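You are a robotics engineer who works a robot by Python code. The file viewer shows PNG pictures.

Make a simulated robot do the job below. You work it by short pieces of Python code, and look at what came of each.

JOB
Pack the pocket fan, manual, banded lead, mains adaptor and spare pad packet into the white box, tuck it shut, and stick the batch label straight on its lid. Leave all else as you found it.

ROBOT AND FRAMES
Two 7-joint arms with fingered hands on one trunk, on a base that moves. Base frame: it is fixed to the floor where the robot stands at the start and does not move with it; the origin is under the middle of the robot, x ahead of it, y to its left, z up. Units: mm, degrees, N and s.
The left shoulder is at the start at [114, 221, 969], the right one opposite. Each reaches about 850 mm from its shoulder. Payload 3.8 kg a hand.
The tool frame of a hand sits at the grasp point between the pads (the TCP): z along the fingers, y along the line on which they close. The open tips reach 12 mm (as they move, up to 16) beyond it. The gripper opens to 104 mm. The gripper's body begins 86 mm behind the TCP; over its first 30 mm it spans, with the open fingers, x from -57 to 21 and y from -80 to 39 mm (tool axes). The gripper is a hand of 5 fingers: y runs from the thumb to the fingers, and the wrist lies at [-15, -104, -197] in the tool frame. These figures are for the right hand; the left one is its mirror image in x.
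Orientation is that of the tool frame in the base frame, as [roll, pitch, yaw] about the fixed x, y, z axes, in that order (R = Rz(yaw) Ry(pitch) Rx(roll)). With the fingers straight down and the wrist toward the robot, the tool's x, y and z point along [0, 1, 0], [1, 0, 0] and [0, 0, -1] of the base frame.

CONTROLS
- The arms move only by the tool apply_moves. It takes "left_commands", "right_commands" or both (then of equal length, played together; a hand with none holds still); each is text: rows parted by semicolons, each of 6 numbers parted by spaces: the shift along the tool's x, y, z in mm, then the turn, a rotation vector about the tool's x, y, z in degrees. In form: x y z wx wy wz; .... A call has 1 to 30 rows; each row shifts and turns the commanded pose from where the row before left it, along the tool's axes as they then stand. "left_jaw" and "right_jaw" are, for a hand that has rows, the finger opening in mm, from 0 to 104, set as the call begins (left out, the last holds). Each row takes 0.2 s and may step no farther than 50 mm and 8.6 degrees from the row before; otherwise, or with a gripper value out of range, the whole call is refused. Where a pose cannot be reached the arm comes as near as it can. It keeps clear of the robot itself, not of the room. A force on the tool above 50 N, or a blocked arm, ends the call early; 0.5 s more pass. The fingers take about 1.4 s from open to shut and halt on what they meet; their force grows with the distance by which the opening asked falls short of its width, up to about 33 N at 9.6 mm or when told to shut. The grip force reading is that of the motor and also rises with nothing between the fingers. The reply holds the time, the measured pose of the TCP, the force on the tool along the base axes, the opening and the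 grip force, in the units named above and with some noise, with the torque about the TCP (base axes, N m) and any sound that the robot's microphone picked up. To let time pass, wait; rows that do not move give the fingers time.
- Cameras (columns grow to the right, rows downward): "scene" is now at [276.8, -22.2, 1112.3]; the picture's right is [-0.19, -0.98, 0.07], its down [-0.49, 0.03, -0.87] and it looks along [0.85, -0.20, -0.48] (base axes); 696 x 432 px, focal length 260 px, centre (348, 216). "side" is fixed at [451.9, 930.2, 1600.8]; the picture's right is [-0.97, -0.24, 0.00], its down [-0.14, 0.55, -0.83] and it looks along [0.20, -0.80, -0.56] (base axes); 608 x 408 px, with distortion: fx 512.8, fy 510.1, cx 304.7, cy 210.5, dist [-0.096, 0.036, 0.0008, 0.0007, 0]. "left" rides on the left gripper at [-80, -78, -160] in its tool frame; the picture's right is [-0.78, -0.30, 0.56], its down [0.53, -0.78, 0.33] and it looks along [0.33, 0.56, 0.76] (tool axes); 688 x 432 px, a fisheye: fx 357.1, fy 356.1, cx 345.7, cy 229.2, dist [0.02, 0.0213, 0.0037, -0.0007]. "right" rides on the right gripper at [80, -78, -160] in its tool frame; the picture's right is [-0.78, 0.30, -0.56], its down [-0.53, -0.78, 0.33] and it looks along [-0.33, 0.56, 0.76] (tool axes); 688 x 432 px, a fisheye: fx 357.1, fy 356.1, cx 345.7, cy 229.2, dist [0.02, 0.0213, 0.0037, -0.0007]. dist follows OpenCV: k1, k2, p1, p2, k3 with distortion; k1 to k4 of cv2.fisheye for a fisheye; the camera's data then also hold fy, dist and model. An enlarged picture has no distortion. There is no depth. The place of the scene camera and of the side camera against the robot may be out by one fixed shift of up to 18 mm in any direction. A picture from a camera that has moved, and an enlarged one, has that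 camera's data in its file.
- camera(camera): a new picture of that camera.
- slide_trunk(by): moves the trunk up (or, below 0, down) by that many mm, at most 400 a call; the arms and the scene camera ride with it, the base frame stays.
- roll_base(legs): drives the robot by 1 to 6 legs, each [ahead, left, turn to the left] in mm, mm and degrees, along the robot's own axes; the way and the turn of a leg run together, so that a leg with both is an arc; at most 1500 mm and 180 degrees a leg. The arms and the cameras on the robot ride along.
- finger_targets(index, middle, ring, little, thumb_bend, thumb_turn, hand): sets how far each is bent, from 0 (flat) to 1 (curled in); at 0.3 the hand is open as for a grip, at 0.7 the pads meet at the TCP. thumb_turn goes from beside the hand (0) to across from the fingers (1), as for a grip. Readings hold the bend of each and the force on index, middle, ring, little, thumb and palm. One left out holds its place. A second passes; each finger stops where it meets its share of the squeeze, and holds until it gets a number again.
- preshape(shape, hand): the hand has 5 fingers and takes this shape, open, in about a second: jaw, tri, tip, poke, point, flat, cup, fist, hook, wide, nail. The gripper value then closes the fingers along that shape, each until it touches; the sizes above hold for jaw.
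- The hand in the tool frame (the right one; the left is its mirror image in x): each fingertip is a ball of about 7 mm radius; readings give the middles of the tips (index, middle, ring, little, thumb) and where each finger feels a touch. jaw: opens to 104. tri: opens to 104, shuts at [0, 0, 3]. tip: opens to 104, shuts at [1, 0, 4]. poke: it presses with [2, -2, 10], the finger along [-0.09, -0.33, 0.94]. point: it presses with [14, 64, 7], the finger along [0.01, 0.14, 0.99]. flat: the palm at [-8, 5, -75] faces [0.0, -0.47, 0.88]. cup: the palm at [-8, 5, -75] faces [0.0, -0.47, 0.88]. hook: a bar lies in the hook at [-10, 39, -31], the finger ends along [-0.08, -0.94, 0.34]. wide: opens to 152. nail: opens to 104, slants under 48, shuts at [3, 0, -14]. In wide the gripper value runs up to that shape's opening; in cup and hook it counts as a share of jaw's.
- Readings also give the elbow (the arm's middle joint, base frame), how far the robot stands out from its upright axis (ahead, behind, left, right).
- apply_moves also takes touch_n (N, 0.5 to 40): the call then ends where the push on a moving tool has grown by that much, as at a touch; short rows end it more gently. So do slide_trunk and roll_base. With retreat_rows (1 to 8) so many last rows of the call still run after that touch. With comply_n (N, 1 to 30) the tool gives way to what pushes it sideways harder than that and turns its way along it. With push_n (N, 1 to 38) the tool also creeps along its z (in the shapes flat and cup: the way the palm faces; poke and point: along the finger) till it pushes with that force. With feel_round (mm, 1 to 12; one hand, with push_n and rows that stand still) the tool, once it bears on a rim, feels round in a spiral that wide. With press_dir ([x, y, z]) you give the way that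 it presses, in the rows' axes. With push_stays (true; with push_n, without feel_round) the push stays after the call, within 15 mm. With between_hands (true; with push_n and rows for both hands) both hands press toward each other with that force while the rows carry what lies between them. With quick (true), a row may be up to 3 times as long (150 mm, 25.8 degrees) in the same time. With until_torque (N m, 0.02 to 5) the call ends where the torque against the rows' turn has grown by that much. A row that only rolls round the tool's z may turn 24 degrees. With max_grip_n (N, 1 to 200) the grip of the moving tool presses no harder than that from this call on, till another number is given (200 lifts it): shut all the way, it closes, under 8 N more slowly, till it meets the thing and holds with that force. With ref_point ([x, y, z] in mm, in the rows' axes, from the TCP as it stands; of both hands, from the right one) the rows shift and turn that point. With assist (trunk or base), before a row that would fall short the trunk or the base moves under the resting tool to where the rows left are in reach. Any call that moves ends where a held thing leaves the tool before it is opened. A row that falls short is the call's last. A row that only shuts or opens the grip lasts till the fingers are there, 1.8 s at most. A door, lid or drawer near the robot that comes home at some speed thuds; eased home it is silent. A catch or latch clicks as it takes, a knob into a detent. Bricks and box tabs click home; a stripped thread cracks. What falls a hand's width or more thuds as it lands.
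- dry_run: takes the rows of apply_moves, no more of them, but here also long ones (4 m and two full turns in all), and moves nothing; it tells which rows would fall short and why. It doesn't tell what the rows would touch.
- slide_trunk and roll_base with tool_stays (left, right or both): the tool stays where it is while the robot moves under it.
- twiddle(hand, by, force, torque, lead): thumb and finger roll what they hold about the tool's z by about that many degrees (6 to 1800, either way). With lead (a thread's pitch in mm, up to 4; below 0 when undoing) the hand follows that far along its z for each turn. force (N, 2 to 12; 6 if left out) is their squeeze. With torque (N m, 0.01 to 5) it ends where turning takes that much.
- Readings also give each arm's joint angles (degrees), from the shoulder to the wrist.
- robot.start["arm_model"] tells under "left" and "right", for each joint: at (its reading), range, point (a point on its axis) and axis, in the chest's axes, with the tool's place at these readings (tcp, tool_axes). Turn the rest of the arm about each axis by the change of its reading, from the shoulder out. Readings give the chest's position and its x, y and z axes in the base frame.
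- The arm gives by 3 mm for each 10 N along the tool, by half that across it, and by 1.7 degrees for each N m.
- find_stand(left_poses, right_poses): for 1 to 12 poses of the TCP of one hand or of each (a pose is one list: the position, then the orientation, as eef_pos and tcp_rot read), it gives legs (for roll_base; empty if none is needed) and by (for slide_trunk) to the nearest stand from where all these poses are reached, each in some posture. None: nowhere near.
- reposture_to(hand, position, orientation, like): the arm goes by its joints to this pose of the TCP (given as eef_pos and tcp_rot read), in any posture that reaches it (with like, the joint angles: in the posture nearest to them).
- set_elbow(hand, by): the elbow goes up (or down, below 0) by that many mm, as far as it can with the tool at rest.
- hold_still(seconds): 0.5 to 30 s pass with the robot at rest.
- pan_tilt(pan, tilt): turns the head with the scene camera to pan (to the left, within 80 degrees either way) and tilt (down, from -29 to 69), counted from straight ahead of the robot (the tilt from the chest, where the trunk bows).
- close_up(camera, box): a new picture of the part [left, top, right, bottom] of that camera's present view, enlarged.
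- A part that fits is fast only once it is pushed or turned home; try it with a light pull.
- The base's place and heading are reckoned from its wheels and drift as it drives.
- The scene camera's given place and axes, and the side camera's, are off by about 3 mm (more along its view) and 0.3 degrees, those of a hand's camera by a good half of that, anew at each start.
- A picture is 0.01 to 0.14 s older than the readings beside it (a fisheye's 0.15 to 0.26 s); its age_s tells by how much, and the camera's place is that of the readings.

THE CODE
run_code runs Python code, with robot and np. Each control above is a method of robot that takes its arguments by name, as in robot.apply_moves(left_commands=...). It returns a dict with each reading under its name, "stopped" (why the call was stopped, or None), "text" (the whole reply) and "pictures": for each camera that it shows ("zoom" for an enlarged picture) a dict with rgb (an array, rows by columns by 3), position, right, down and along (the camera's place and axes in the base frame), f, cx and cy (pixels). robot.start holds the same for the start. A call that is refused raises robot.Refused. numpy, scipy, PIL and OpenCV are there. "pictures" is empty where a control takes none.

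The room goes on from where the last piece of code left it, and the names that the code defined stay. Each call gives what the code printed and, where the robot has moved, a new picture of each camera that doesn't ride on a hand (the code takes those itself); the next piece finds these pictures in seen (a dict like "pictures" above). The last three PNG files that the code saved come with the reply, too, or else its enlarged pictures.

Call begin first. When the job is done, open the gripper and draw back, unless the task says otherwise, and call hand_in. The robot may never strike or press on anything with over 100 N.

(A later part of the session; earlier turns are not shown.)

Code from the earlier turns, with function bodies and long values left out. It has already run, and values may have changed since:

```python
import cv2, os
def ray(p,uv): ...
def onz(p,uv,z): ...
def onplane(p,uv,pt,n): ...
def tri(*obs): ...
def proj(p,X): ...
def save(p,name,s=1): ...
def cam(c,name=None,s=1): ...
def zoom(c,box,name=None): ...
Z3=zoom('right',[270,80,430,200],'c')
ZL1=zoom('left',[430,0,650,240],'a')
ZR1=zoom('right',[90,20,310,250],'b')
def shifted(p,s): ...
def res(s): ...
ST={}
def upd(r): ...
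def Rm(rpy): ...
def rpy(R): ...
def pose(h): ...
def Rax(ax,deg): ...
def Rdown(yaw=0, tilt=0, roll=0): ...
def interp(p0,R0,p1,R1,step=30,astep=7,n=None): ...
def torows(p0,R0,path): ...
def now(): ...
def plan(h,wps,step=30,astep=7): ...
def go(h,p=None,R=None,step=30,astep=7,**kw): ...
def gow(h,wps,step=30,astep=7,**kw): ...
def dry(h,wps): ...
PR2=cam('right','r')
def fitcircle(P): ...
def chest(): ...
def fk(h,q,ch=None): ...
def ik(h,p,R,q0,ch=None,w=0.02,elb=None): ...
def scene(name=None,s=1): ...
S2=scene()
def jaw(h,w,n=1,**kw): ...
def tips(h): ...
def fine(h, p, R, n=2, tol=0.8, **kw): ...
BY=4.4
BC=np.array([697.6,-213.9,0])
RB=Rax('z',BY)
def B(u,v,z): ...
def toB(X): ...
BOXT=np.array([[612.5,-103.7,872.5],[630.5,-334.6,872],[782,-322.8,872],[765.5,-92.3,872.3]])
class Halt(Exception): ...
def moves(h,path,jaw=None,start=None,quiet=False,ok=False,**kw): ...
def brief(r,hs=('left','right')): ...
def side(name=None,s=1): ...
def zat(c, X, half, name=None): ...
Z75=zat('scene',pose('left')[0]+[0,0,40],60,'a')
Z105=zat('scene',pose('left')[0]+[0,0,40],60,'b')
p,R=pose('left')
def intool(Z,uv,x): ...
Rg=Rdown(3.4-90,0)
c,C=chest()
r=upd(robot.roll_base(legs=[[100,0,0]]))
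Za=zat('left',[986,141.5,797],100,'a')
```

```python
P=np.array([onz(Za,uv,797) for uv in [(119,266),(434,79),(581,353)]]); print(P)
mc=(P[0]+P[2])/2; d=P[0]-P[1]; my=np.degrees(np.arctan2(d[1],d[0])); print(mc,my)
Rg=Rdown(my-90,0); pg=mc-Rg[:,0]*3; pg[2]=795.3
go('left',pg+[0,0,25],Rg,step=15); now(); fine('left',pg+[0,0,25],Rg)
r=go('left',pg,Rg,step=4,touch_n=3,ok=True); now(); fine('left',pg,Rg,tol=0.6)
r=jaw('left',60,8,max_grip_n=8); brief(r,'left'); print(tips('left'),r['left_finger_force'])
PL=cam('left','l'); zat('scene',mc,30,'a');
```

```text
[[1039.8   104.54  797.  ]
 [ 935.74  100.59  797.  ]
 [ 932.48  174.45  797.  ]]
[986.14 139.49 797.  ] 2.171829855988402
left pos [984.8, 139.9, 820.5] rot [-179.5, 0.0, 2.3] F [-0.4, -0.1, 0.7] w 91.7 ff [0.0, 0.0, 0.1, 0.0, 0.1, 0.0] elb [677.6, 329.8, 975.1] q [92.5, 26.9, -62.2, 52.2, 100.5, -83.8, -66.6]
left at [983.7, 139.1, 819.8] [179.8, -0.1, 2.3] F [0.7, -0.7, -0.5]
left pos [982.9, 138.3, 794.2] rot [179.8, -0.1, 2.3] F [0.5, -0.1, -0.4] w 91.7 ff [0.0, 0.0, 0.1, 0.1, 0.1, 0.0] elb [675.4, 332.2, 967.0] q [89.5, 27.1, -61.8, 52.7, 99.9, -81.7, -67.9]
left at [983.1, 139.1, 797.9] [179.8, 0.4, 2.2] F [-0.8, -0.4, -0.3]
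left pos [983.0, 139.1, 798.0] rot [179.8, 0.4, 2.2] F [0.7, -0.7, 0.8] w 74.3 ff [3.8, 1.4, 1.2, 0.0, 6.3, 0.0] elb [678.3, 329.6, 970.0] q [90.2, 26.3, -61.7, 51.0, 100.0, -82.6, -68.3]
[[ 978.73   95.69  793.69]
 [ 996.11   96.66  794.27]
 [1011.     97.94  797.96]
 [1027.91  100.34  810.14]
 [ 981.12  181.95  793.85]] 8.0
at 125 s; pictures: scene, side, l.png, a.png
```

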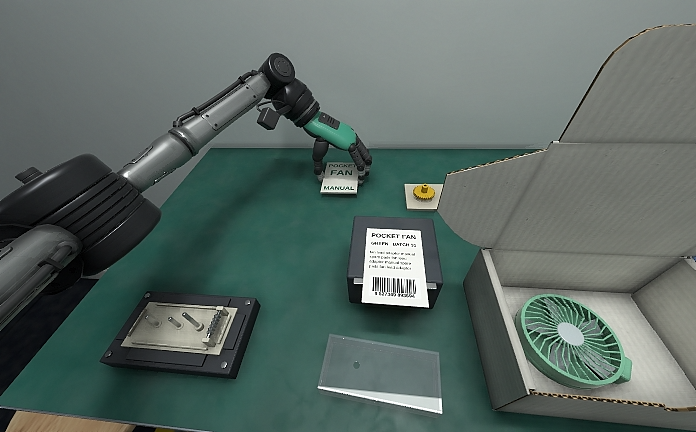

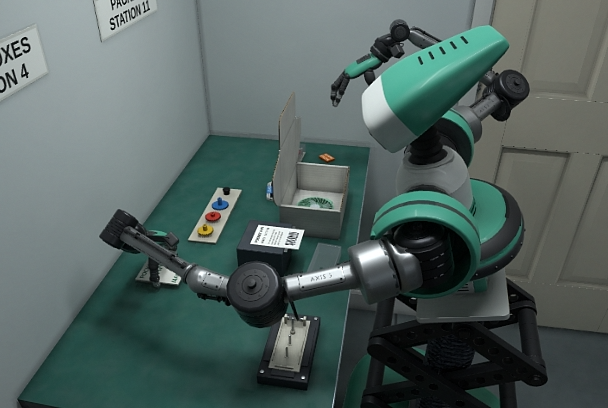

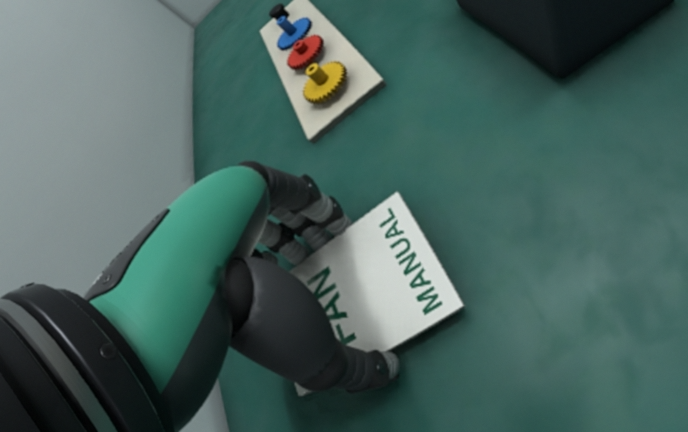

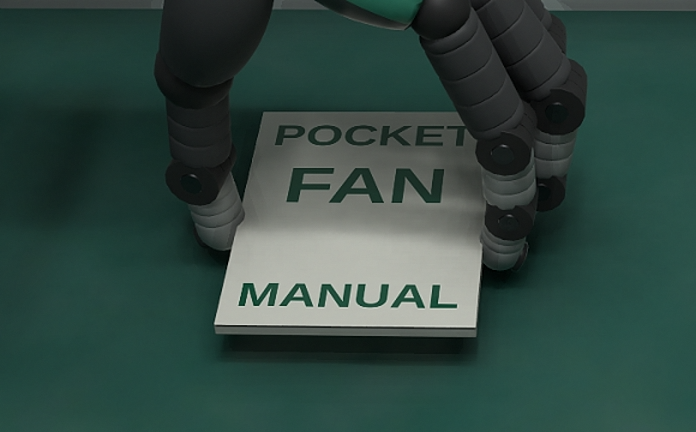

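```python
r=jaw('left',86,3)
def rel(h,d,n=1,**kw):
    p,R=pose(h); return moves(h,interp(p,R,p+np.array(d,float),R,n=n),**kw)
rel('left',[0,0,-2.2],2); now(); print(ST['left_eef_pos'])
r=jaw('left',60,8,max_grip_n=8); brief(r,'left'); print(tips('left'),r['left_finger_force'])
rel('left',[0,0,24],8); r=now(); print(r['left_mean force'],r['left_finger forces'],r['left_gripper_width'])
PL=cam('left','l'); zat('scene',mc,30,'a');
```

```text
left pos [982.1, 139.3, 793.3] rot [179.8, 0.4, 2.2] F [-0.5, 0.3, 0.2] w 87.2 ff [0.0, 0.0, 0.0, 0.0, 0.0, 0.0] elb [674.8, 330.7, 967.6] q [89.8, 26.5, -61.6, 51.4, 100.0, -82.4, -68.4]
[982.1, 139.4, 793.5]
left pos [982.4, 139.4, 793.1] rot [179.8, 0.4, 2.2] F [-0.7, 0.5, 0.4] w 68.3 ff [4.0, 2.3, 1.1, 0.0, 7.7, 0.0] elb [677.1, 327.5, 967.7] q [89.8, 26.4, -61.6, 51.2, 100.0, -82.4, -68.5]
[[ 977.55   98.17  789.09]
 [ 995.23   98.95  789.06]
 [1012.64   99.83  792.54]
 [1027.22  103.04  805.93]
 [ 979.93  182.22  789.46]] 7.7
left pos [983.1, 138.2, 818.9] rot [179.8, 0.4, 2.2] F [-0.1, -0.6, -0.4] w 68.3 ff [4.0, 2.2, 1.1, 0.0, 7.7, 0.0] elb [681.2, 329.4, 976.5] q [91.8, 26.5, -60.8, 51.8, 99.9, -84.4, -66.7]
[-0.26, -0.08, -0.05] [4.0, 2.3, 1.1, 0.0, 7.7, 0.1] 68.3
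at 133 s; pictures: scene, side, l.png, a.png
```

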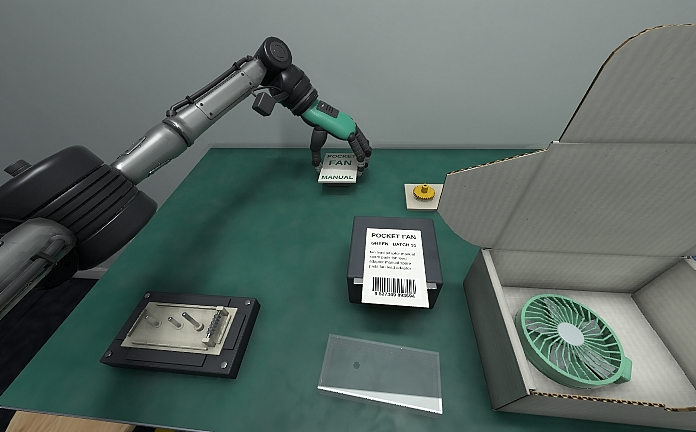

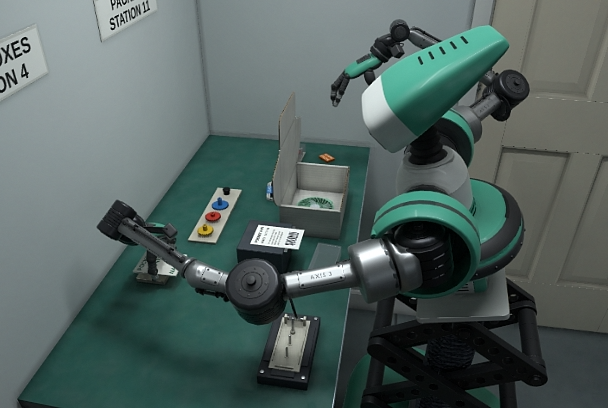

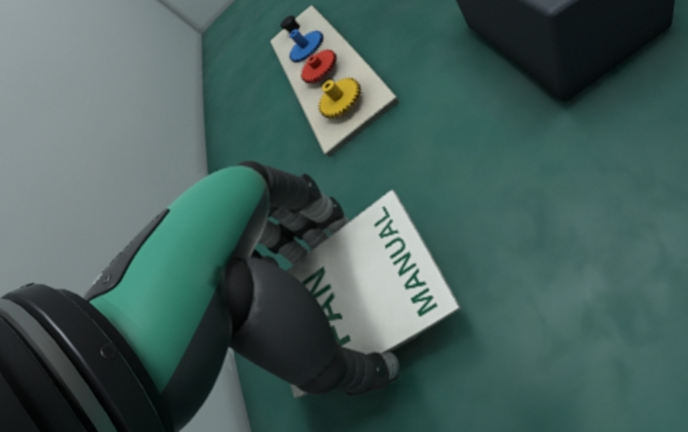

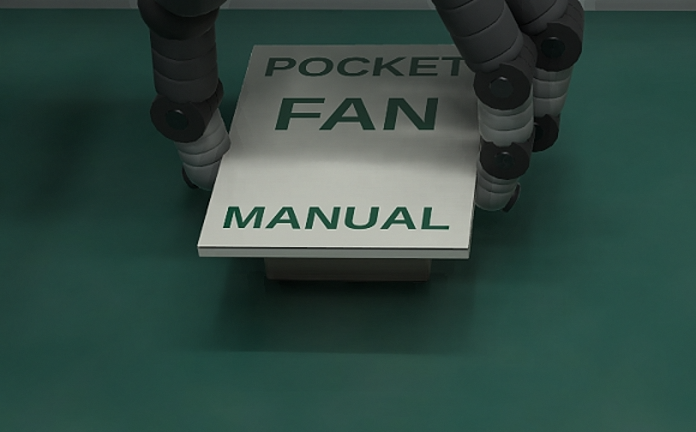

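```python
gow('left',[([975,150,880],Rg),([900,200,900],Rdown(-70,0))],step=20,astep=5)
r=upd(robot.roll_base(legs=[[-100,0,0]])); brief(r,'left'); print(r['robot x, y, heading'])
r=upd(robot.slide_trunk(by=100)); brief(r,'left')
upd(robot.pan_tilt(pan=-20,tilt=35))
Rp=Rdown(BY-88,0)
dry('left',[([670,100,960],Rdown(-65,0)),(B(-30,20,950),Rp),(B(0,18,930),Rp),(B(0,18,815),Rp)])
PL=cam('left','l')
```

```text
left pos [900.9, 199.4, 897.9] rot [-179.7, 0.1, 20.3] F [0.3, 0.3, -1.0] w 68.2 ff [3.9, 2.3, 1.1, 0.1, 7.7, 0.1] elb [602.1, 441.4, 989.9] q [88.6, 53.5, -55.5, 91.0, 100.9, -80.0, -35.5]
left pos [801.2, 199.0, 897.8] rot [-179.8, -0.2, 20.2] F [0.6, 0.1, -0.4] w 68.2 ff [3.9, 2.3, 1.1, 0.1, 7.6, 0.0] elb [499.9, 446.2, 990.0] q [88.6, 53.5, -55.5, 91.2, 100.9, -79.8, -35.5]
[227.0, 1.7, 0.4]
left pos [801.2, 198.8, 997.4] rot [-179.6, -0.3, 20.4] F [0.0, 0.2, 0.5] w 68.6 ff [4.1, 2.4, 1.1, 0.0, 7.6, 0.0] elb [496.0, 387.6, 1053.3] q [68.9, 37.7, -34.1, 79.9, 83.1, -91.9, -40.8]
every row is in reach
left fingertips at the last pose, as now bent (base frame): [[695.0, -236.0, 811.0], [712.0, -234.0, 811.0], [729.0, -233.0, 815.0], [744.0, -228.0, 828.0], [692.0, -152.0, 812.0]]
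at 140 s; pictures: scene, side, l.png
```

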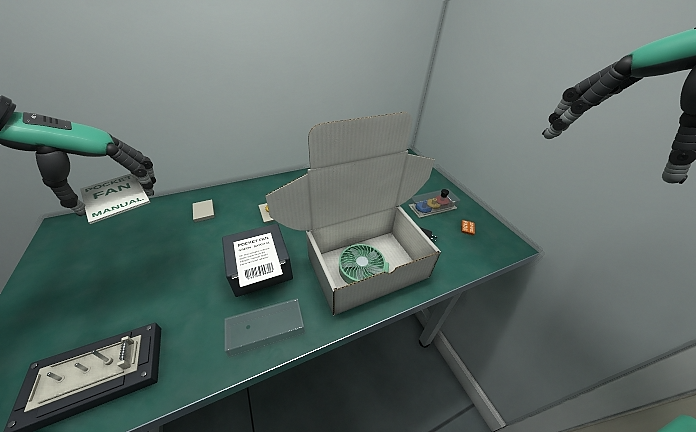

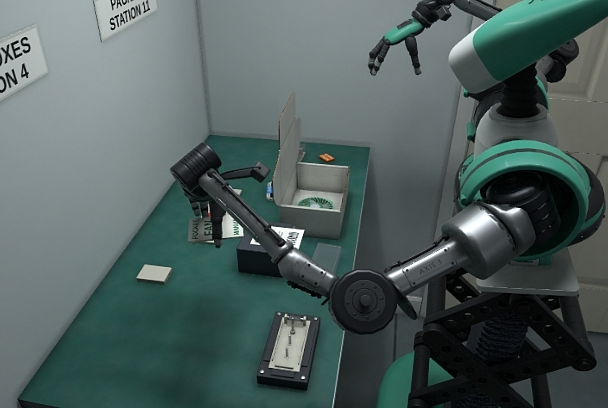

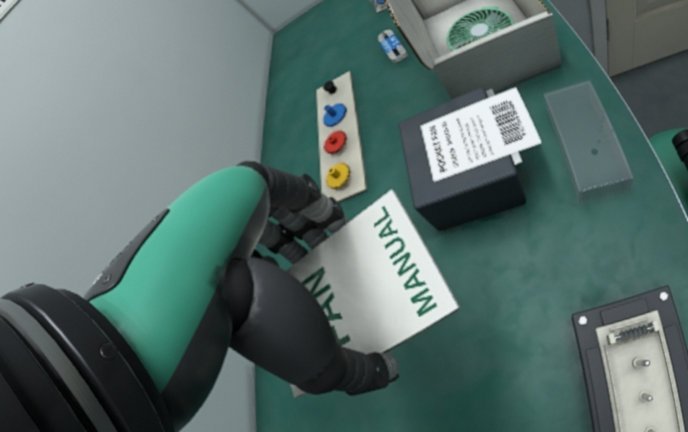

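```python
gow('left',[([670,100,970],Rdown(-65,0)),(B(-30,18,950),Rp)],step=30,astep=6)
PL=cam('left','l'); PR=cam('right','r')
print(proj(PL,BOXT),proj(PR,BOXT))
def overlay(p,X,name,closed=True,s=2):
    im=cv2.resize(np.ascontiguousarray(p['rgb']),None,fx=s,fy=s,interpolation=cv2.INTER_CUBIC)
    for uv in proj(p,X):
        c=((uv+0.5)*s-0.5).round().astype(int); cv2.drawMarker(im,(int(c[0]),int(c[1])),(255,0,0),cv2.MARKER_CROSS,12,1)
    save(im,name)
overlay(PL,BOXT,'l')
```

```text
left pos [666.7, -196.6, 951.1] rot [-179.9, 0.2, 6.2] F [0.5, 0.3, 0.1] w 66.1 ff [4.2, 1.3, 0.9, 0.4, 7.1, 0.0] elb [540.5, 185.5, 1031.9] q [71.6, -2.1, -59.6, 82.2, 65.4, -77.8, -13.4]
[[526.57 416.9 ]
 [399.04 151.59]
 [275.09 237.92]
 [332.31 476.84]] [[108.69 124.91]
 [231.76 241.9 ]
 [292.38 173.49]
 [187.17  74.38]]
at 144 s; pictures: scene, side, r.png, l.png
```

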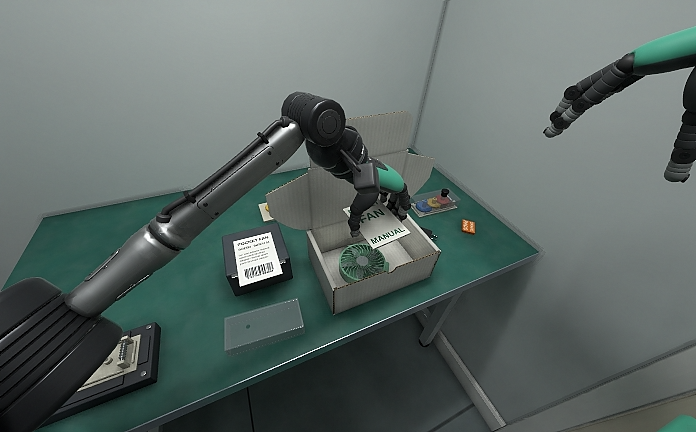

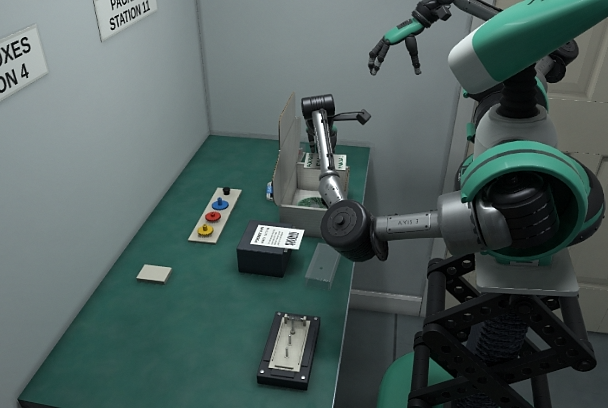

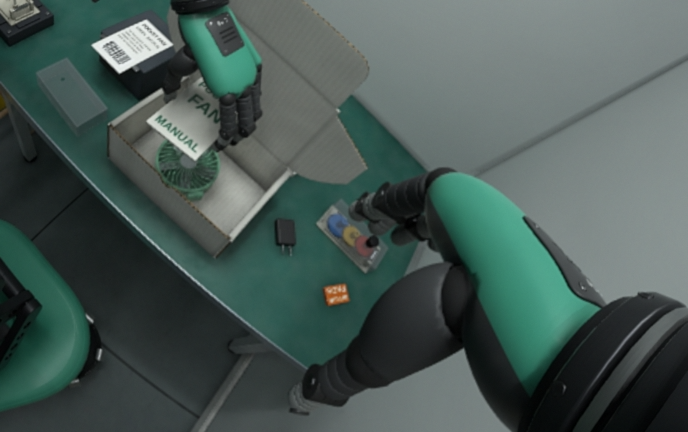

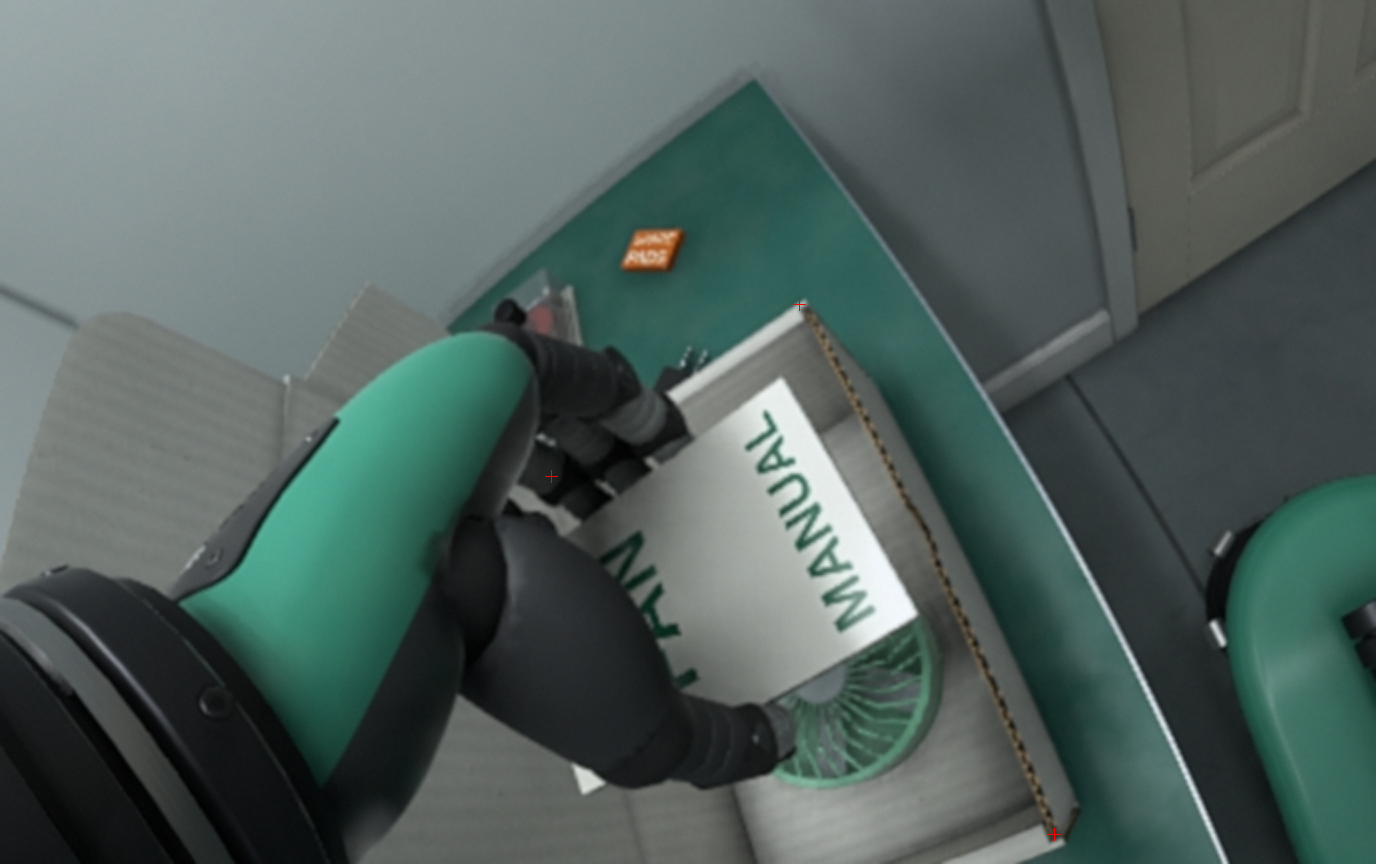

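```python
go('left',B(1,18,920),Rp,step=15)
go('left',B(2,18,845),Rp,step=10,touch_n=4)
r=go('left',B(2,18,812),Rp,step=2,touch_n=2,ok=True)
r=now(); print(r['left_mean force'],toB(r['left_eef_pos']))
PL=cam('left','l'); zat('scene',B(0,18,830),45,'a');
```

```text
left pos [697.8, -196.8, 918.6] rot [179.9, -0.3, 6.8] F [-0.6, 0.8, 0.1] w 67.9 ff [4.0, 1.6, 1.0, 0.5, 6.9, 0.1] elb [540.9, 182.5, 1036.6] q [72.7, -2.0, -62.9, 74.5, 67.9, -71.8, -18.7]
left pos [696.7, -194.7, 845.0] rot [-180.0, 0.0, 6.5] F [0.7, -1.0, 0.0] w 67.9 ff [3.9, 1.5, 1.0, 0.5, 7.0, 0.0] elb [530.3, 190.0, 1006.0] q [67.1, -1.1, -67.1, 71.5, 66.3, -64.8, -22.7]
left pos [698.6, -197.7, 822.8] rot [179.9, -0.2, 6.0] F [-0.5, -1.0, 0.6] w 66.9 ff [4.7, 1.5, 1.0, 0.4, 7.0, 0.0] elb [531.3, 187.0, 1008.2] q [67.4, -1.4, -70.5, 68.1, 68.9, -60.8, -25.0]
  >> stopped in row 15 (left hand): the force on the tool changed by as much as was asked; the commanded pose now lies on the row's line, as far along as the tool got
[-0.42, -0.13, 1.35] [  2.24  16.08 822.8 ]
at 153 s; pictures: scene, side, l.png, a.png
```

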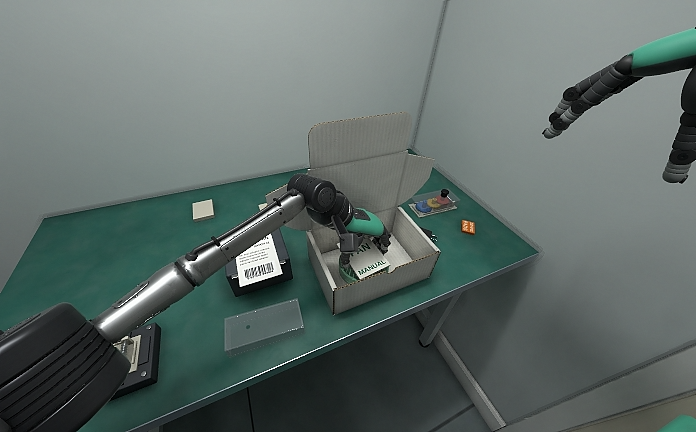

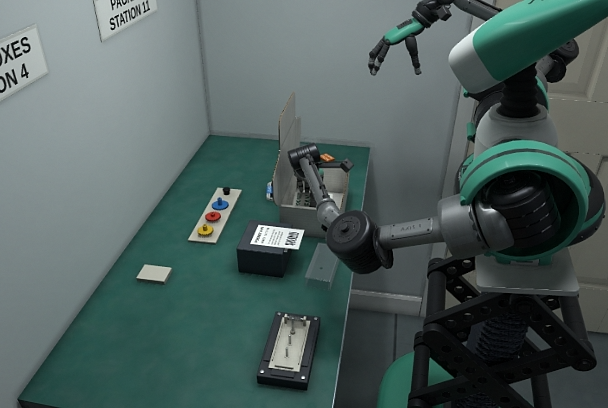

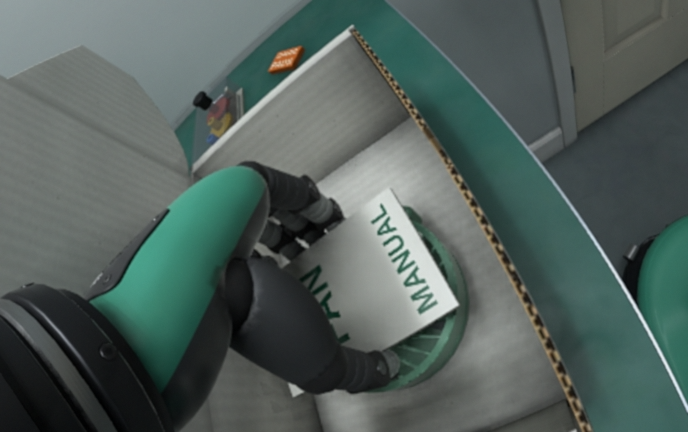

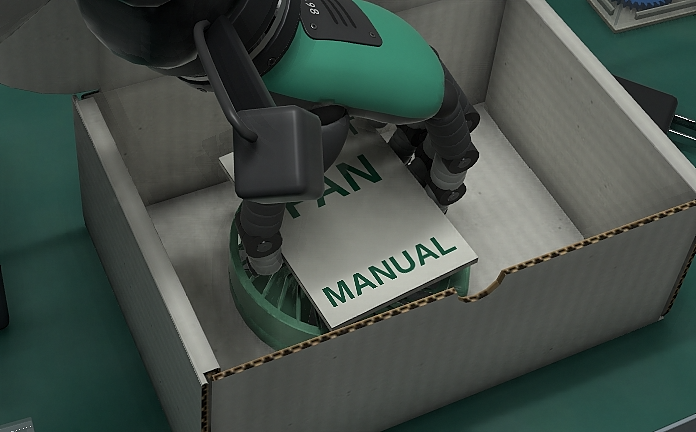

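```python
rel('left',[0,0,1.0],1)
r=jaw('left',78,3); r=jaw('left',90,3); brief(r,'left')
go('left',B(0,18,870),Rp,step=10,touch_n=4)
gow('left',[(B(-4,18,920),Rp),(B(-30,30,960),Rp)],step=20)
PL=cam('left','l'); PR=cam('right','r')
```

```text
left pos [699.6, -195.2, 822.7] rot [180.0, -0.1, 6.0] F [0.2, -0.9, 0.2] w 66.8 ff [4.1, 1.2, 1.1, 0.5, 6.8, 0.0] elb [531.3, 187.0, 1008.2] q [67.5, -1.3, -70.4, 68.2, 68.9, -60.9, -25.0]
left pos [699.6, -195.4, 823.1] rot [180.0, -0.2, 6.0] F [0.3, -0.4, -0.4] w 88.3 ff [0.0, 0.0, 0.1, 0.1, 0.0, 0.0] elb [531.3, 187.0, 1008.2] q [67.5, -1.3, -70.4, 68.2, 68.9, -61.0, -25.0]
left pos [696.4, -196.4, 868.8] rot [-179.9, 0.3, 6.4] F [-0.9, 0.6, -0.3] w 88.3 ff [0.0, 0.0, 0.0, 0.0, 0.0, 0.0] elb [537.1, 193.7, 1022.0] q [70.7, -0.6, -68.2, 72.5, 69.5, -65.8, -20.6]
left pos [664.8, -186.9, 960.1] rot [179.9, -0.2, 6.5] F [0.3, 0.0, 0.0] w 88.3 ff [0.0, 0.0, 0.0, 0.0, 0.0, 0.0] elb [549.5, 208.2, 1053.0] q [76.8, 2.5, -64.5, 85.2, 71.5, -74.3, -10.2]
at 160 s; pictures: scene, side, l.png, r.png
```

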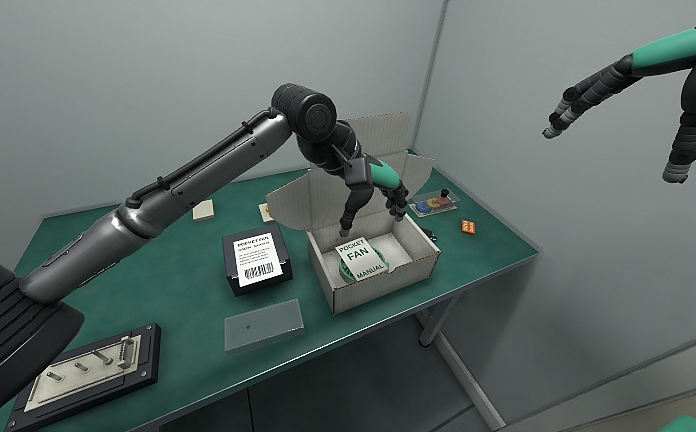

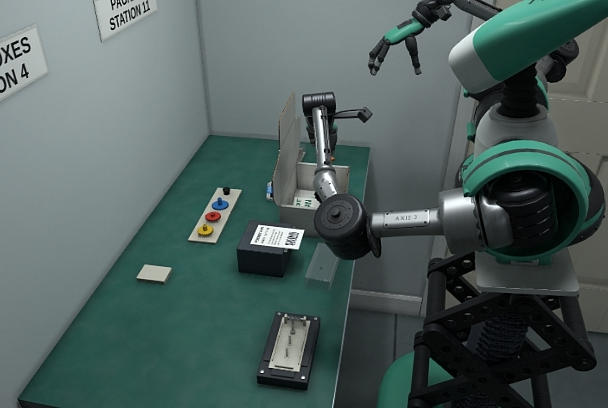

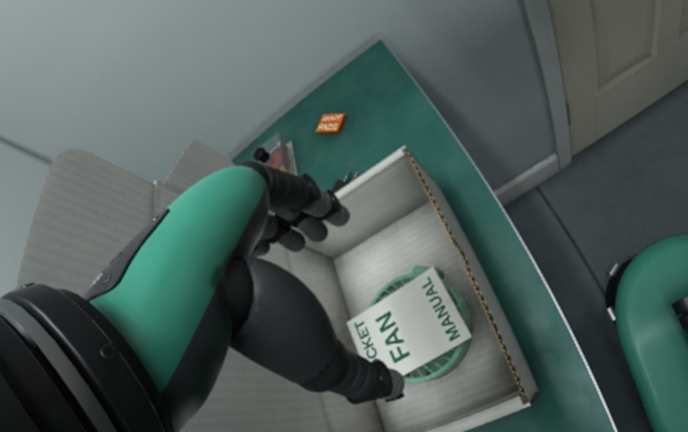

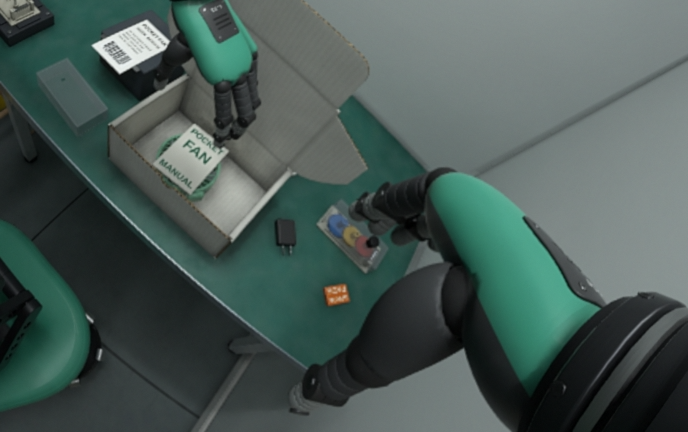

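```python
gow('left',[([650,100,1000],Rdown(-45,0)),([640,200,1050],Rdown(-25,0))])
print('gearbox',[onz(Z3,uv,786) for uv in [(324,305),(363,218),(565,493)]],onz(Z3,(588,333),835), tri((Z3,(588,332)),(ZL1,(524,198))))
print('plate',[onz(PR2,uv,788) for uv in [(33,180),(63,153),(167,238),(143,272)]])
print('tuck top',tri((ZR1,(335,90)),(ZL1,(82,337))), [toB(onplane(ZR1,uv,B(77,0,0),RB[:,0])) for uv in [(335,90),(608,292),(153,133),(153,190),(190,265),(250,315),(660,463),(632,494),(580,497),(291,178),(588,378),(300,181),(586,371)]])
print('disp',[onz(S2,uv,855) for uv in [(248,224),(303,217),(312,254),(254,264)]])
```

```text
left pos [640.9, 198.4, 1052.5] rot [-179.8, 0.2, 65.2] F [0.0, 0.3, -0.3] w 88.3 ff [0.0, 0.0, 0.1, 0.0, 0.0, 0.0] elb [374.1, 492.8, 1110.0] q [63.8, 71.7, -32.8, 133.6, 80.2, -83.1, 30.7]
gearbox [array([ 809.09, -418.16,  786.  ]), array([ 867.2 , -417.02,  786.  ]), array([ 813.17, -549.42,  786.  ])] [ 839.26 -508.42  835.  ] (array([ 838.6 , -507.68,  835.63]), [0.2, 0.2])
plate [array([917.97,  -8.61, 788.  ]), array([991.  ,  -4.03, 788.  ]), array([1015.11, -255.33,  788.  ]), array([ 940.68, -264.68,  788.  ])]
tuck top (array([ 761.72, -123.37, 1103.9 ]), [0.8, 0.8]) [array([  77.  ,   87.47, 1099.63]), array([  77.  ,  -84.9 , 1098.19]), array([ 77.  , 182.17, 987.65]), array([ 77.  , 183.44, 940.64]), array([ 77.  , 160.52, 890.79]), array([ 77.  , 118.53, 876.08]), array([  77.  , -182.23,  989.62]), array([  77.  , -182.54,  938.07]), array([  77.  , -151.47,  896.61]), array([  77.  ,  103.32, 1022.75]), array([  77.  , -103.47, 1023.39]), array([  77.  ,   98.14, 1025.01]), array([  77.  ,  -99.78, 1028.14])]
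disp [array([830.79,  79.2 , 855.  ]), array([827.54, -41.64, 855.  ]), array([715.97, -45.11, 855.  ]), array([716.54,  66.24, 855.  ])]
at 163 s; pictures: scene, side
```

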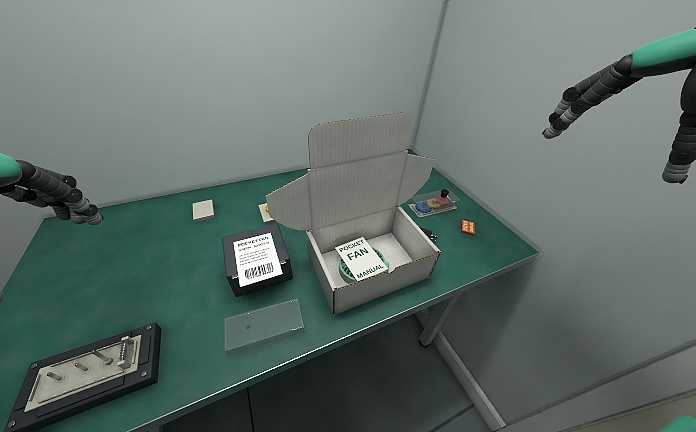

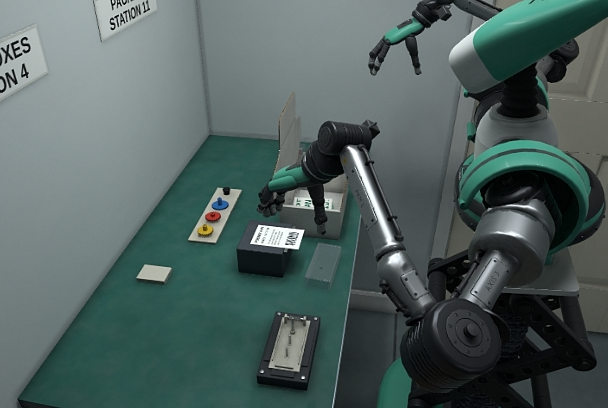

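```python
def seg(a,b,ra,rb,n=None):
    a=np.array(a,float);b=np.array(b,float)
    n=n or max(2,int(np.linalg.norm(b-a)/(0.6*min(ra,rb)))+1)
    return [list(a+(b-a)*t)+[ra+(rb-ra)*t] for t in np.linspace(0,1,n)]
def hand_local(h,w=75,tp=None):
    # built for the left hand, mirrored for the right
    s=1 if h=='left' else -1
    y=w/2+7
    T=np.array([[-6,y,4],[11,y,4],[28,y,0],[43,y,-15],[0,-y,3]],float) if tp is None else np.array(tp,float)*[s,1,1]
    S=[]
    mcp=[(-12,22,-78),(8,26,-80),(28,22,-80),(46,12,-82)]
    for i in range(4):
        m=np.array(mcp[i],float); t=T[i]; d=t-m; L=np.linalg.norm(d); LL=[88,94,88,72][i]
        n=np.array([0,d[2],-d[1]]); n/=np.linalg.norm(n)
        b=np.sqrt(max(LL**2-L**2,0))/2*0.8
        k=m+d*0.55+n*b
        S+=seg(m,k,11,10)+seg(k,t,10,7.5)
    t=T[4]
    S+=seg((-6,-38,-92),(-3,-42+0.25*(t[1]+45),-52),19,14)+seg((-3,-42+0.25*(t[1]+45),-52),t,12,7.5)
    for x in(-5,15,38): S+=seg((x*0.6+6,-48,-125),(x,18,-86),22,17)
    S+=seg((15,-60,-138),(15,-104,-197),36,36)
    S+=[[-80,-78,-160,30]]+seg((-80,-85,-165),(-10,-85,-170),12,12)
    S=np.array(S); S[:,0]*=s
    return S
def hand_world(h,p,R,w=75,tp=None):
    S=hand_local(h,w,tp).copy(); S[:,:3]=S[:,:3]@R.T+p; return S
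def arm_world(h,q,ch=None):
    p,R,P=fk(h,q,ch)
    up=P[3]-P[1]; fo=P[5]-P[4]; ax4=np.cross(up,P[5]-P[3]); ax4/=np.linalg.norm(ax4)
    ax6=np.cross(fo,P[6]-P[5]); ax6/=np.linalg.norm(ax6)
    return np.array(seg(P[1],P[3],55,40)+seg(P[3]-ax4*25,P[3]+ax4*25,70,70)+seg(P[4],P[5],38,30)+seg(P[5]-ax6*22,P[5]+ax6*22,38,38))
from scipy.spatial import cKDTree
from matplotlib.path import Path as MPath
def polypts(poly,st=5):
    poly=np.array(poly,float); lo=poly.min(0);hi=poly.max(0)
    g=np.array([(a,b) for a in np.arange(lo[0],hi[0]+.1,st) for b in np.arange(lo[1],hi[1]+.1,st)])
    g=g[[cv2.pointPolygonTest(poly.astype(np.float32),(float(a),float(b)),False)>=0 for a,b in g]]
    e=np.vstack([np.linspace(poly[i-1],poly[i],int(np.linalg.norm(poly[i]-poly[i-1])/st)+2) for i in range(len(poly))])
    return np.vstack([g,e])
```

```text
Traceback (most recent call last):
  File "code40", line 33, in <module>
    from matplotlib.path import Path as MPath
ModuleNotFoundError: No module named 'matplotlib'
at 163 s; pictures: none, as the robot has not moved
```

```python
def polypts(poly,st=5):
    poly=np.array(poly,float); lo=poly.min(0);hi=poly.max(0)
    g=np.array([(a,b) for a in np.arange(lo[0],hi[0]+.1,st) for b in np.arange(lo[1],hi[1]+.1,st)])
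    g=g[[cv2.pointPolygonTest(poly.astype(np.float32),(float(a),float(b)),False)>=0 for a,b in g]]
    e=np.vstack([np.linspace(poly[i-1],poly[i],int(np.linalg.norm(poly[i]-poly[i-1])/st)+2) for i in range(len(poly))])
    return np.vstack([g,e])
def boxpts(c,half,yaw,z0,z1,top=True,st=6):
    out=[]; hx,hy=half
    zs=np.linspace(z0,z1,int((z1-z0)/st)+2)
    for z in zs:
        for x in np.linspace(-hx,hx,int(2*hx/st)+2): out+=[(x,-hy,z),(x,hy,z)]
        for y in np.linspace(-hy,hy,int(2*hy/st)+2): out+=[(-hx,y,z),(hx,y,z)]
    if top: out+=[(x,y,z1) for x in np.linspace(-hx,hx,int(2*hx/st)+2) for y in np.linspace(-hy,hy,int(2*hy/st)+2)]
    return np.array(out)@Rax('z',yaw).T+[c[0],c[1],0]
half=[(104,872),(122,874),(150,886),(170,908),(183,940),(183,989),(104,1023),(100,1025),(100,1085),(87,1100)]
lp=polypts(half+[(-a,b) for a,b in half[::-1]])
OBS={'lid':np.array([B(77,a,b) for a,b in lp]),
 'box':np.vstack([boxpts(BC,(76.5,115.5),BY,783,872,False,4),boxpts(BC,(73.5,106),BY,783,872,False,4)]),
 'disp':boxpts((772,15),(62,64),4.4,783,858),
 'gearbox':boxpts((840,-483),(31,68),2,783,836),
 'plate':boxpts((966,-133),(38,128),5,783,812),
 'cover':boxpts((618,20),(32,66),4,783,812),
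 'jig':boxpts((625,285),(60,92),4,783,840)}
TREES={k:cKDTree(v) for k,v in OBS.items()}
def clear(S,skip=(),table=True):
    out={}
    for k,t in TREES.items():
        if k in skip: continue
        out[k]=float((t.query(S[:,:3])[0]-S[:,3]).min())
    b=(S[:,:3]-BC)@RB
    out['rwall']=float((b[:,1]-S[:,3]+428).min()); out['bwall']=float((448-b[:,0]-S[:,3]).min())
    if table:
        m=b[:,0]+S[:,3]>-122
        out['table']=float((S[m,2]-S[m,3]-783).min()) if m.any() else 999
    return {k:round(v) for k,v in out.items()}
print(toB([609,-649.5,0]),toB([1172.9,-603.5,0]),toB([1091.6,516.5,0]))
def drawS(p,S,name,s=2):
    im=cv2.resize(np.ascontiguousarray(p['rgb']),None,fx=s,fy=s,interpolation=cv2.INTER_CUBIC)
    d=(S[:,:3]-p['position'])@p['along']
    for uv,dd,r in zip(proj(p,S[:,:3]),d,S[:,3]):
        if dd>50: cv2.circle(im,(int(uv[0]*s),int(uv[1]*s)),int(r*p['f']/dd*s),(255,0,0),1)
    save(im,name)
Z=zat('side',[560,250,1130],140)
drawS(Z,np.vstack([hand_world('left',*pose('left'),tp=ST['left_fingertips']),arm_world('left',ST['left_joint angles'])]),'a')
```

```text
[-121.76 -427.52    0.  ] [ 444.01 -424.92    0.  ] [448.87 698.02   0.  ]
at 163 s; pictures: a.png
```

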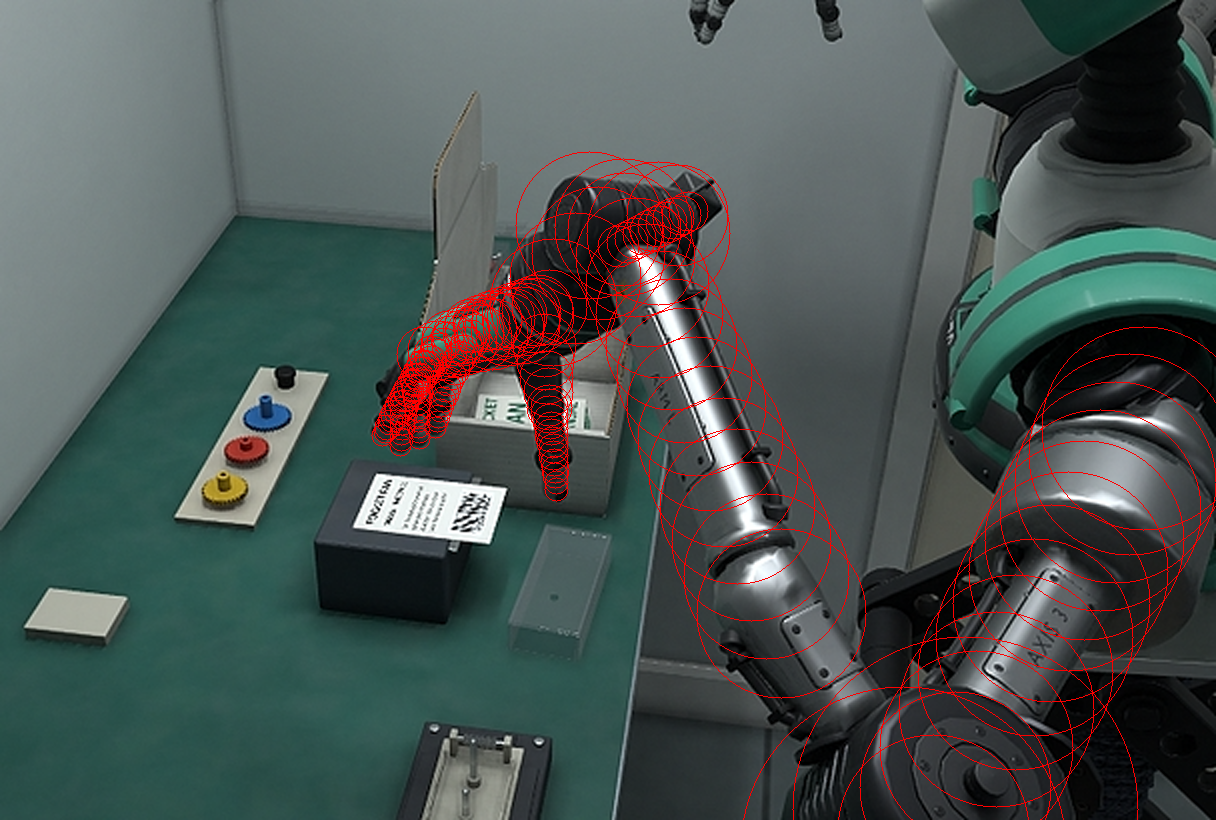

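```python
LEAD=np.array([849.5,-284,794.]); LY=105.0
CH={1043:(272.6-219.1,[[0.9591,0,-0.283],[0,1,0],[0.283,0,0.9591]]),1151:(231.0-219.1,[[0.9899,0,-0.1419],[0,1,0],[0.1419,0,0.9899]]),1302:(-23.2,[[0.9998,0,-0.02],[0,1,0],[0.02,0,0.9998]])}
def chat(x,y,hd,z):
    Rz=Rax('z',hd); return Rz@np.array([CH[z][0],0,z])+[x,y,0], Rz@np.array(CH[z][1]).T
for roll in (0,5,10,15,20):
    for dy in (0,8):
        R=Rdown(LY+dy,0,roll); print(roll,dy,clear(hand_world('right',LEAD,R,104)))
R=Rdown(LY,0,12)
for z in (1043,1151):
  for x,y,hd in [(227,0,0),(280,0,0),(320,0,0),(320,-40,0),(300,0,15),(300,-40,15)]:
    ch=chat(x,y,hd,z)
    for q0 in ([90,30,-60,50,100,-80,-70],[100,50,-90,50,120,-60,-70]):
        q,e,P=ik('right',LEAD,R,q0,ch)
        if e<1:
            c=clear(arm_world('right',q,ch)); print(z,x,y,hd,q.round(),P[3].round(),{k:v for k,v in c.items() if v<80})
```

```text
0 0 {'lid': -25, 'box': 43, 'disp': 168, 'gearbox': 66, 'plate': 49, 'cover': 246, 'jig': 440, 'rwall': 211, 'bwall': 232, 'table': 0}
0 8 {'lid': -12, 'box': 38, 'disp': 164, 'gearbox': 68, 'plate': 56, 'cover': 244, 'jig': 438, 'rwall': 217, 'bwall': 219, 'table': 0}
5 0 {'lid': -11, 'box': 45, 'disp': 168, 'gearbox': 66, 'plate': 45, 'cover': 246, 'jig': 440, 'rwall': 214, 'bwall': 215, 'table': -1}
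5 8 {'lid': 2, 'box': 37, 'disp': 163, 'gearbox': 68, 'plate': 52, 'cover': 244, 'jig': 438, 'rwall': 222, 'bwall': 202, 'table': -1}
10 0 {'lid': 3, 'box': 45, 'disp': 168, 'gearbox': 65, 'plate': 41, 'cover': 246, 'jig': 440, 'rwall': 217, 'bwall': 199, 'table': -2}
10 8 {'lid': 16, 'box': 37, 'disp': 163, 'gearbox': 68, 'plate': 47, 'cover': 244, 'jig': 438, 'rwall': 226, 'bwall': 186, 'table': -2}
15 0 {'lid': 18, 'box': 45, 'disp': 168, 'gearbox': 65, 'plate': 36, 'cover': 246, 'jig': 440, 'rwall': 220, 'bwall': 182, 'table': -4}
15 8 {'lid': 30, 'box': 37, 'disp': 163, 'gearbox': 68, 'plate': 41, 'cover': 244, 'jig': 438, 'rwall': 231, 'bwall': 171, 'table': -4}
20 0 {'lid': 33, 'box': 44, 'disp': 168, 'gearbox': 65, 'plate': 31, 'cover': 246, 'jig': 440, 'rwall': 223, 'bwall': 167, 'table': -6}
20 8 {'lid': 45, 'box': 37, 'disp': 163, 'gearbox': 68, 'plate': 36, 'cover': 244, 'jig': 438, 'rwall': 236, 'bwall': 156, 'table': -6}
1043 280 0 0 [  88.   41.  -62.   54.  107. -107.  -85.] [ 602. -392.  970.] {'lid': -30, 'box': 23}
1043 280 0 0 [102.  43. -91.  54. 126. -98. -90.] [ 604. -400. 1014.] {'lid': -24, 'box': 67}
1043 320 0 0 [  83.   50.  -61.   70.  111. -103.  -79.] [ 607. -429.  964.] {'lid': -16, 'box': 42}
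1043 320 0 0 [102.  53. -92.  70. 127. -94. -85.] [ 609. -437. 1016.] {'lid': -10}
1043 320 -40 0 [  83.   48.  -61.   74.  111. -101.  -74.] [ 614. -460.  960.] {'lid': -3, 'box': 65}
1043 320 -40 0 [102.  51. -92.  74. 127. -91. -80.] [ 618. -469. 1016.] {'lid': 3}
1043 300 0 15 [ 77.  75. -62.  78. 121. -98. -83.] [ 607. -432.  996.] {'lid': -14, 'box': 69}
1043 300 0 15 [101.  77. -91.  78. 127. -94. -86.] [ 609. -433. 1022.] {'lid': -11}
1043 300 -40 15 [ 77.  73. -61.  82. 120. -95. -77.] [ 615. -466.  991.] {'lid': 0}
1043 300 -40 15 [101.  75. -91.  82. 128. -90. -81.] [ 618. -467. 1021.] {'lid': 3}
1151 320 0 0 [ 73.  35. -66.  41. 104. -98. -97.] [ 607. -365. 1047.] {'lid': -21}
1151 320 0 0 [  83.   36.  -94.   41.  126.  -91. -101.] [ 615. -370. 1079.] {'lid': -3}
1151 320 -40 0 [ 72.  34. -66.  47. 105. -96. -92.] [ 608. -401. 1043.] {'lid': -17}
1151 320 -40 0 [ 84.  36. -94.  47. 126. -88. -95.] [ 617. -407. 1080.] {'lid': 4}
1151 300 0 15 [ 64.  60. -63.  57. 114. -93. -95.] [ 611. -393. 1060.] {'lid': -9}
1151 300 0 15 [ 82.  61. -96.  57. 130. -86. -99.] [ 622. -394. 1097.] {'lid': 9}
1151 300 -40 15 [ 64.  58. -64.  61. 114. -90. -89.] [ 614. -428. 1057.] {'lid': -4}
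1151 300 -40 15 [ 83.  60. -96.  62. 130. -82. -94.] [ 627. -428. 1097.] {'lid': 15}
at 163 s; pictures: none, as the robot has not moved
```

```python
R=Rdown(LY+4,0,16)
print(clear(hand_world('right',LEAD,R,104)))
for z in (1043,1151):
  for x,y,hd in [(320,-80,0),(320,-120,0),(300,-80,15),(300,-120,15),(280,-120,25),(300,-160,20)]:
    ch=chat(x,y,hd,z)
    for q0 in ([90,30,-60,50,100,-80,-70],[100,50,-90,50,120,-60,-70]):
        q,e,P=ik('right',LEAD,R,q0,ch)
        if e<1:
            c=clear(arm_world('right',q,ch)); print(z,x,y,hd,q.round(),P[3].round(),{k:v for k,v in c.items() if v<80})
for sh in ('tri','tip','jaw'):
    r=upd(robot.preshape(shape=sh,hand='right')); print(sh,r['right_fingertips'],r['right_bend'])
    r=jaw('right',90,3); print(r['right_fingertips'])
    r=jaw('right',32,5); print(r['right_fingertips'])
```

```text
{'lid': 27, 'box': 41, 'disp': 165, 'gearbox': 66, 'plate': 38, 'cover': 245, 'jig': 440, 'rwall': 227, 'bwall': 173, 'table': -4}
1043 320 -80 0 [  85.   41.  -63.   70.  110. -104.  -72.] [ 639. -471.  957.] {'lid': 4, 'box': 71}
1043 320 -80 0 [102.  43. -92.  70. 128. -93. -78.] [ 644. -480. 1014.] {'lid': 10}
1043 320 -120 0 [  85.   37.  -64.   71.  110. -101.  -68.] [ 649. -495.  954.] {'lid': 17, 'rwall': 73, 'table': 78}
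1043 320 -120 0 [102.  40. -92.  71. 128. -91. -74.] [ 654. -505. 1013.] {'lid': 23, 'rwall': 71}
1043 300 -80 15 [ 78.  65. -60.  80. 118. -99. -73.] [ 642. -481.  976.] {'lid': 10}
1043 300 -80 15 [101.  68. -92.  80. 128. -92. -78.] [ 646. -484. 1019.] {'lid': 13}
1043 300 -120 15 [ 79.  62. -60.  82. 116. -97. -69.] [ 654. -507.  970.] {'lid': 23, 'rwall': 63}
1043 300 -120 15 [101.  64. -92.  82. 128. -89. -74.] [ 658. -511. 1018.] {'lid': 26, 'rwall': 63}
1043 280 -120 25 [ 77.  77. -63.  84. 123. -93. -73.] [ 651. -499.  999.] {'lid': 19, 'rwall': 75}
1043 280 -120 25 [100.  79. -91.  84. 129. -90. -76.] [ 653. -499. 1022.] {'lid': 21, 'rwall': 76}
1043 300 -160 20 [ 77.  67. -61.  87. 119. -92. -65.] [ 670. -536.  977.] {'lid': 38, 'rwall': 35}
1043 300 -160 20 [101.  69. -92.  87. 128. -85. -70.] [ 674. -538. 1019.] {'lid': 40, 'rwall': 35}
1151 320 -80 0 [ 74.  25. -68.  39. 103. -99. -92.] [ 628. -400. 1044.] {'lid': -18}
1151 320 -80 0 [ 84.  26. -94.  39. 125. -92. -95.] [ 636. -405. 1075.] {'lid': 3}
1151 320 -120 0 [ 74.  22. -68.  41. 103. -97. -88.] [ 632. -426. 1041.] {'lid': -13}
1151 320 -120 0 [ 84.  24. -94.  41. 126. -90. -91.] [ 641. -431. 1074.] {'lid': 8}
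1151 300 -80 15 [ 66.  51. -65.  57. 111. -94. -87.] [ 636. -436. 1048.] {'lid': -5}
1151 300 -80 15 [ 83.  53. -96.  57. 129. -86. -92.] [ 648. -437. 1090.] {'lid': 18}
1151 300 -120 15 [ 67.  48. -65.  59. 110. -92. -83.] [ 642. -463. 1044.] {'lid': 5}
1151 300 -120 15 [ 83.  50. -96.  59. 129. -84. -88.] [ 656. -464. 1089.] {'lid': 24}
1151 280 -120 25 [ 62.  62. -65.  64. 117. -89. -84.] [ 647. -464. 1062.] {'lid': 13}
1151 280 -120 25 [ 83.  64. -97.  64. 132. -82. -89.] [ 660. -462. 1100.] {'lid': 29}
1151 300 -160 20 [ 64.  54. -65.  67. 113. -87. -78.] [ 657. -498. 1048.] {'lid': 23, 'rwall': 73}
1151 300 -160 20 [ 84.  55. -97.  67. 130. -79. -83.] [ 672. -498. 1094.] {'lid': 39, 'rwall': 73}
tri [[8.8, 58.1, 2.6], [-9.3, 59.1, 4.5], [-24.9, -6.6, -51.9], [-37.0, -9.1, -54.9], [0.9, -59.2, 1.8]] [0.31, 0.3, 0.93, 0.92, 0.3, 0.97]
[[9.0, 52.3, 3.7], [-10.1, 52.8, 3.3], [-24.0, -8.4, -55.0], [-36.2, -7.8, -61.8], [-0.4, -52.2, 2.4]]
[[8.3, 22.9, 4.3], [-8.5, 22.8, 4.1], [-24.7, -6.7, -55.4], [-36.2, -7.8, -61.8], [0.8, -24.0, 3.0]]
tip [[1.2, 56.6, 3.9], [-9.2, -3.5, -43.5], [-24.7, -6.7, -55.4], [-36.2, -7.8, -61.8], [0.7, -58.7, 2.6]] [0.32, 0.9, 0.95, 0.96, 0.33, 0.98]
[[-0.1, 48.7, 5.1], [-8.9, -4.2, -47.6], [-24.7, -6.7, -55.4], [-36.7, -7.8, -61.6], [0.9, -54.0, 3.5]]
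[[-0.7, 23.6, 4.5], [-8.9, -4.2, -47.6], [-24.7, -6.7, -55.4], [-35.8, -8.2, -61.5], [0.4, -23.6, 3.6]]
jaw [[6.4, 56.8, 2.9], [-11.2, 50.7, 3.9], [-27.8, 50.6, 2.4], [-42.9, 46.1, -13.9], [-0.2, -58.8, 2.3]] [0.31, 0.36, 0.36, 0.43, 0.33, 0.97]
[[6.5, 48.3, 6.1], [-11.3, 51.8, 4.2], [-27.1, 53.4, -0.2], [-43.1, 53.6, -16.7], [-0.1, -53.1, 3.1]]
[[6.4, 23.6, 3.1], [-11.3, 22.5, 3.9], [-27.1, 23.7, -0.3], [-42.9, 26.3, -11.6], [-0.1, -24.0, 3.8]]
at 176 s; pictures: scene, side
```

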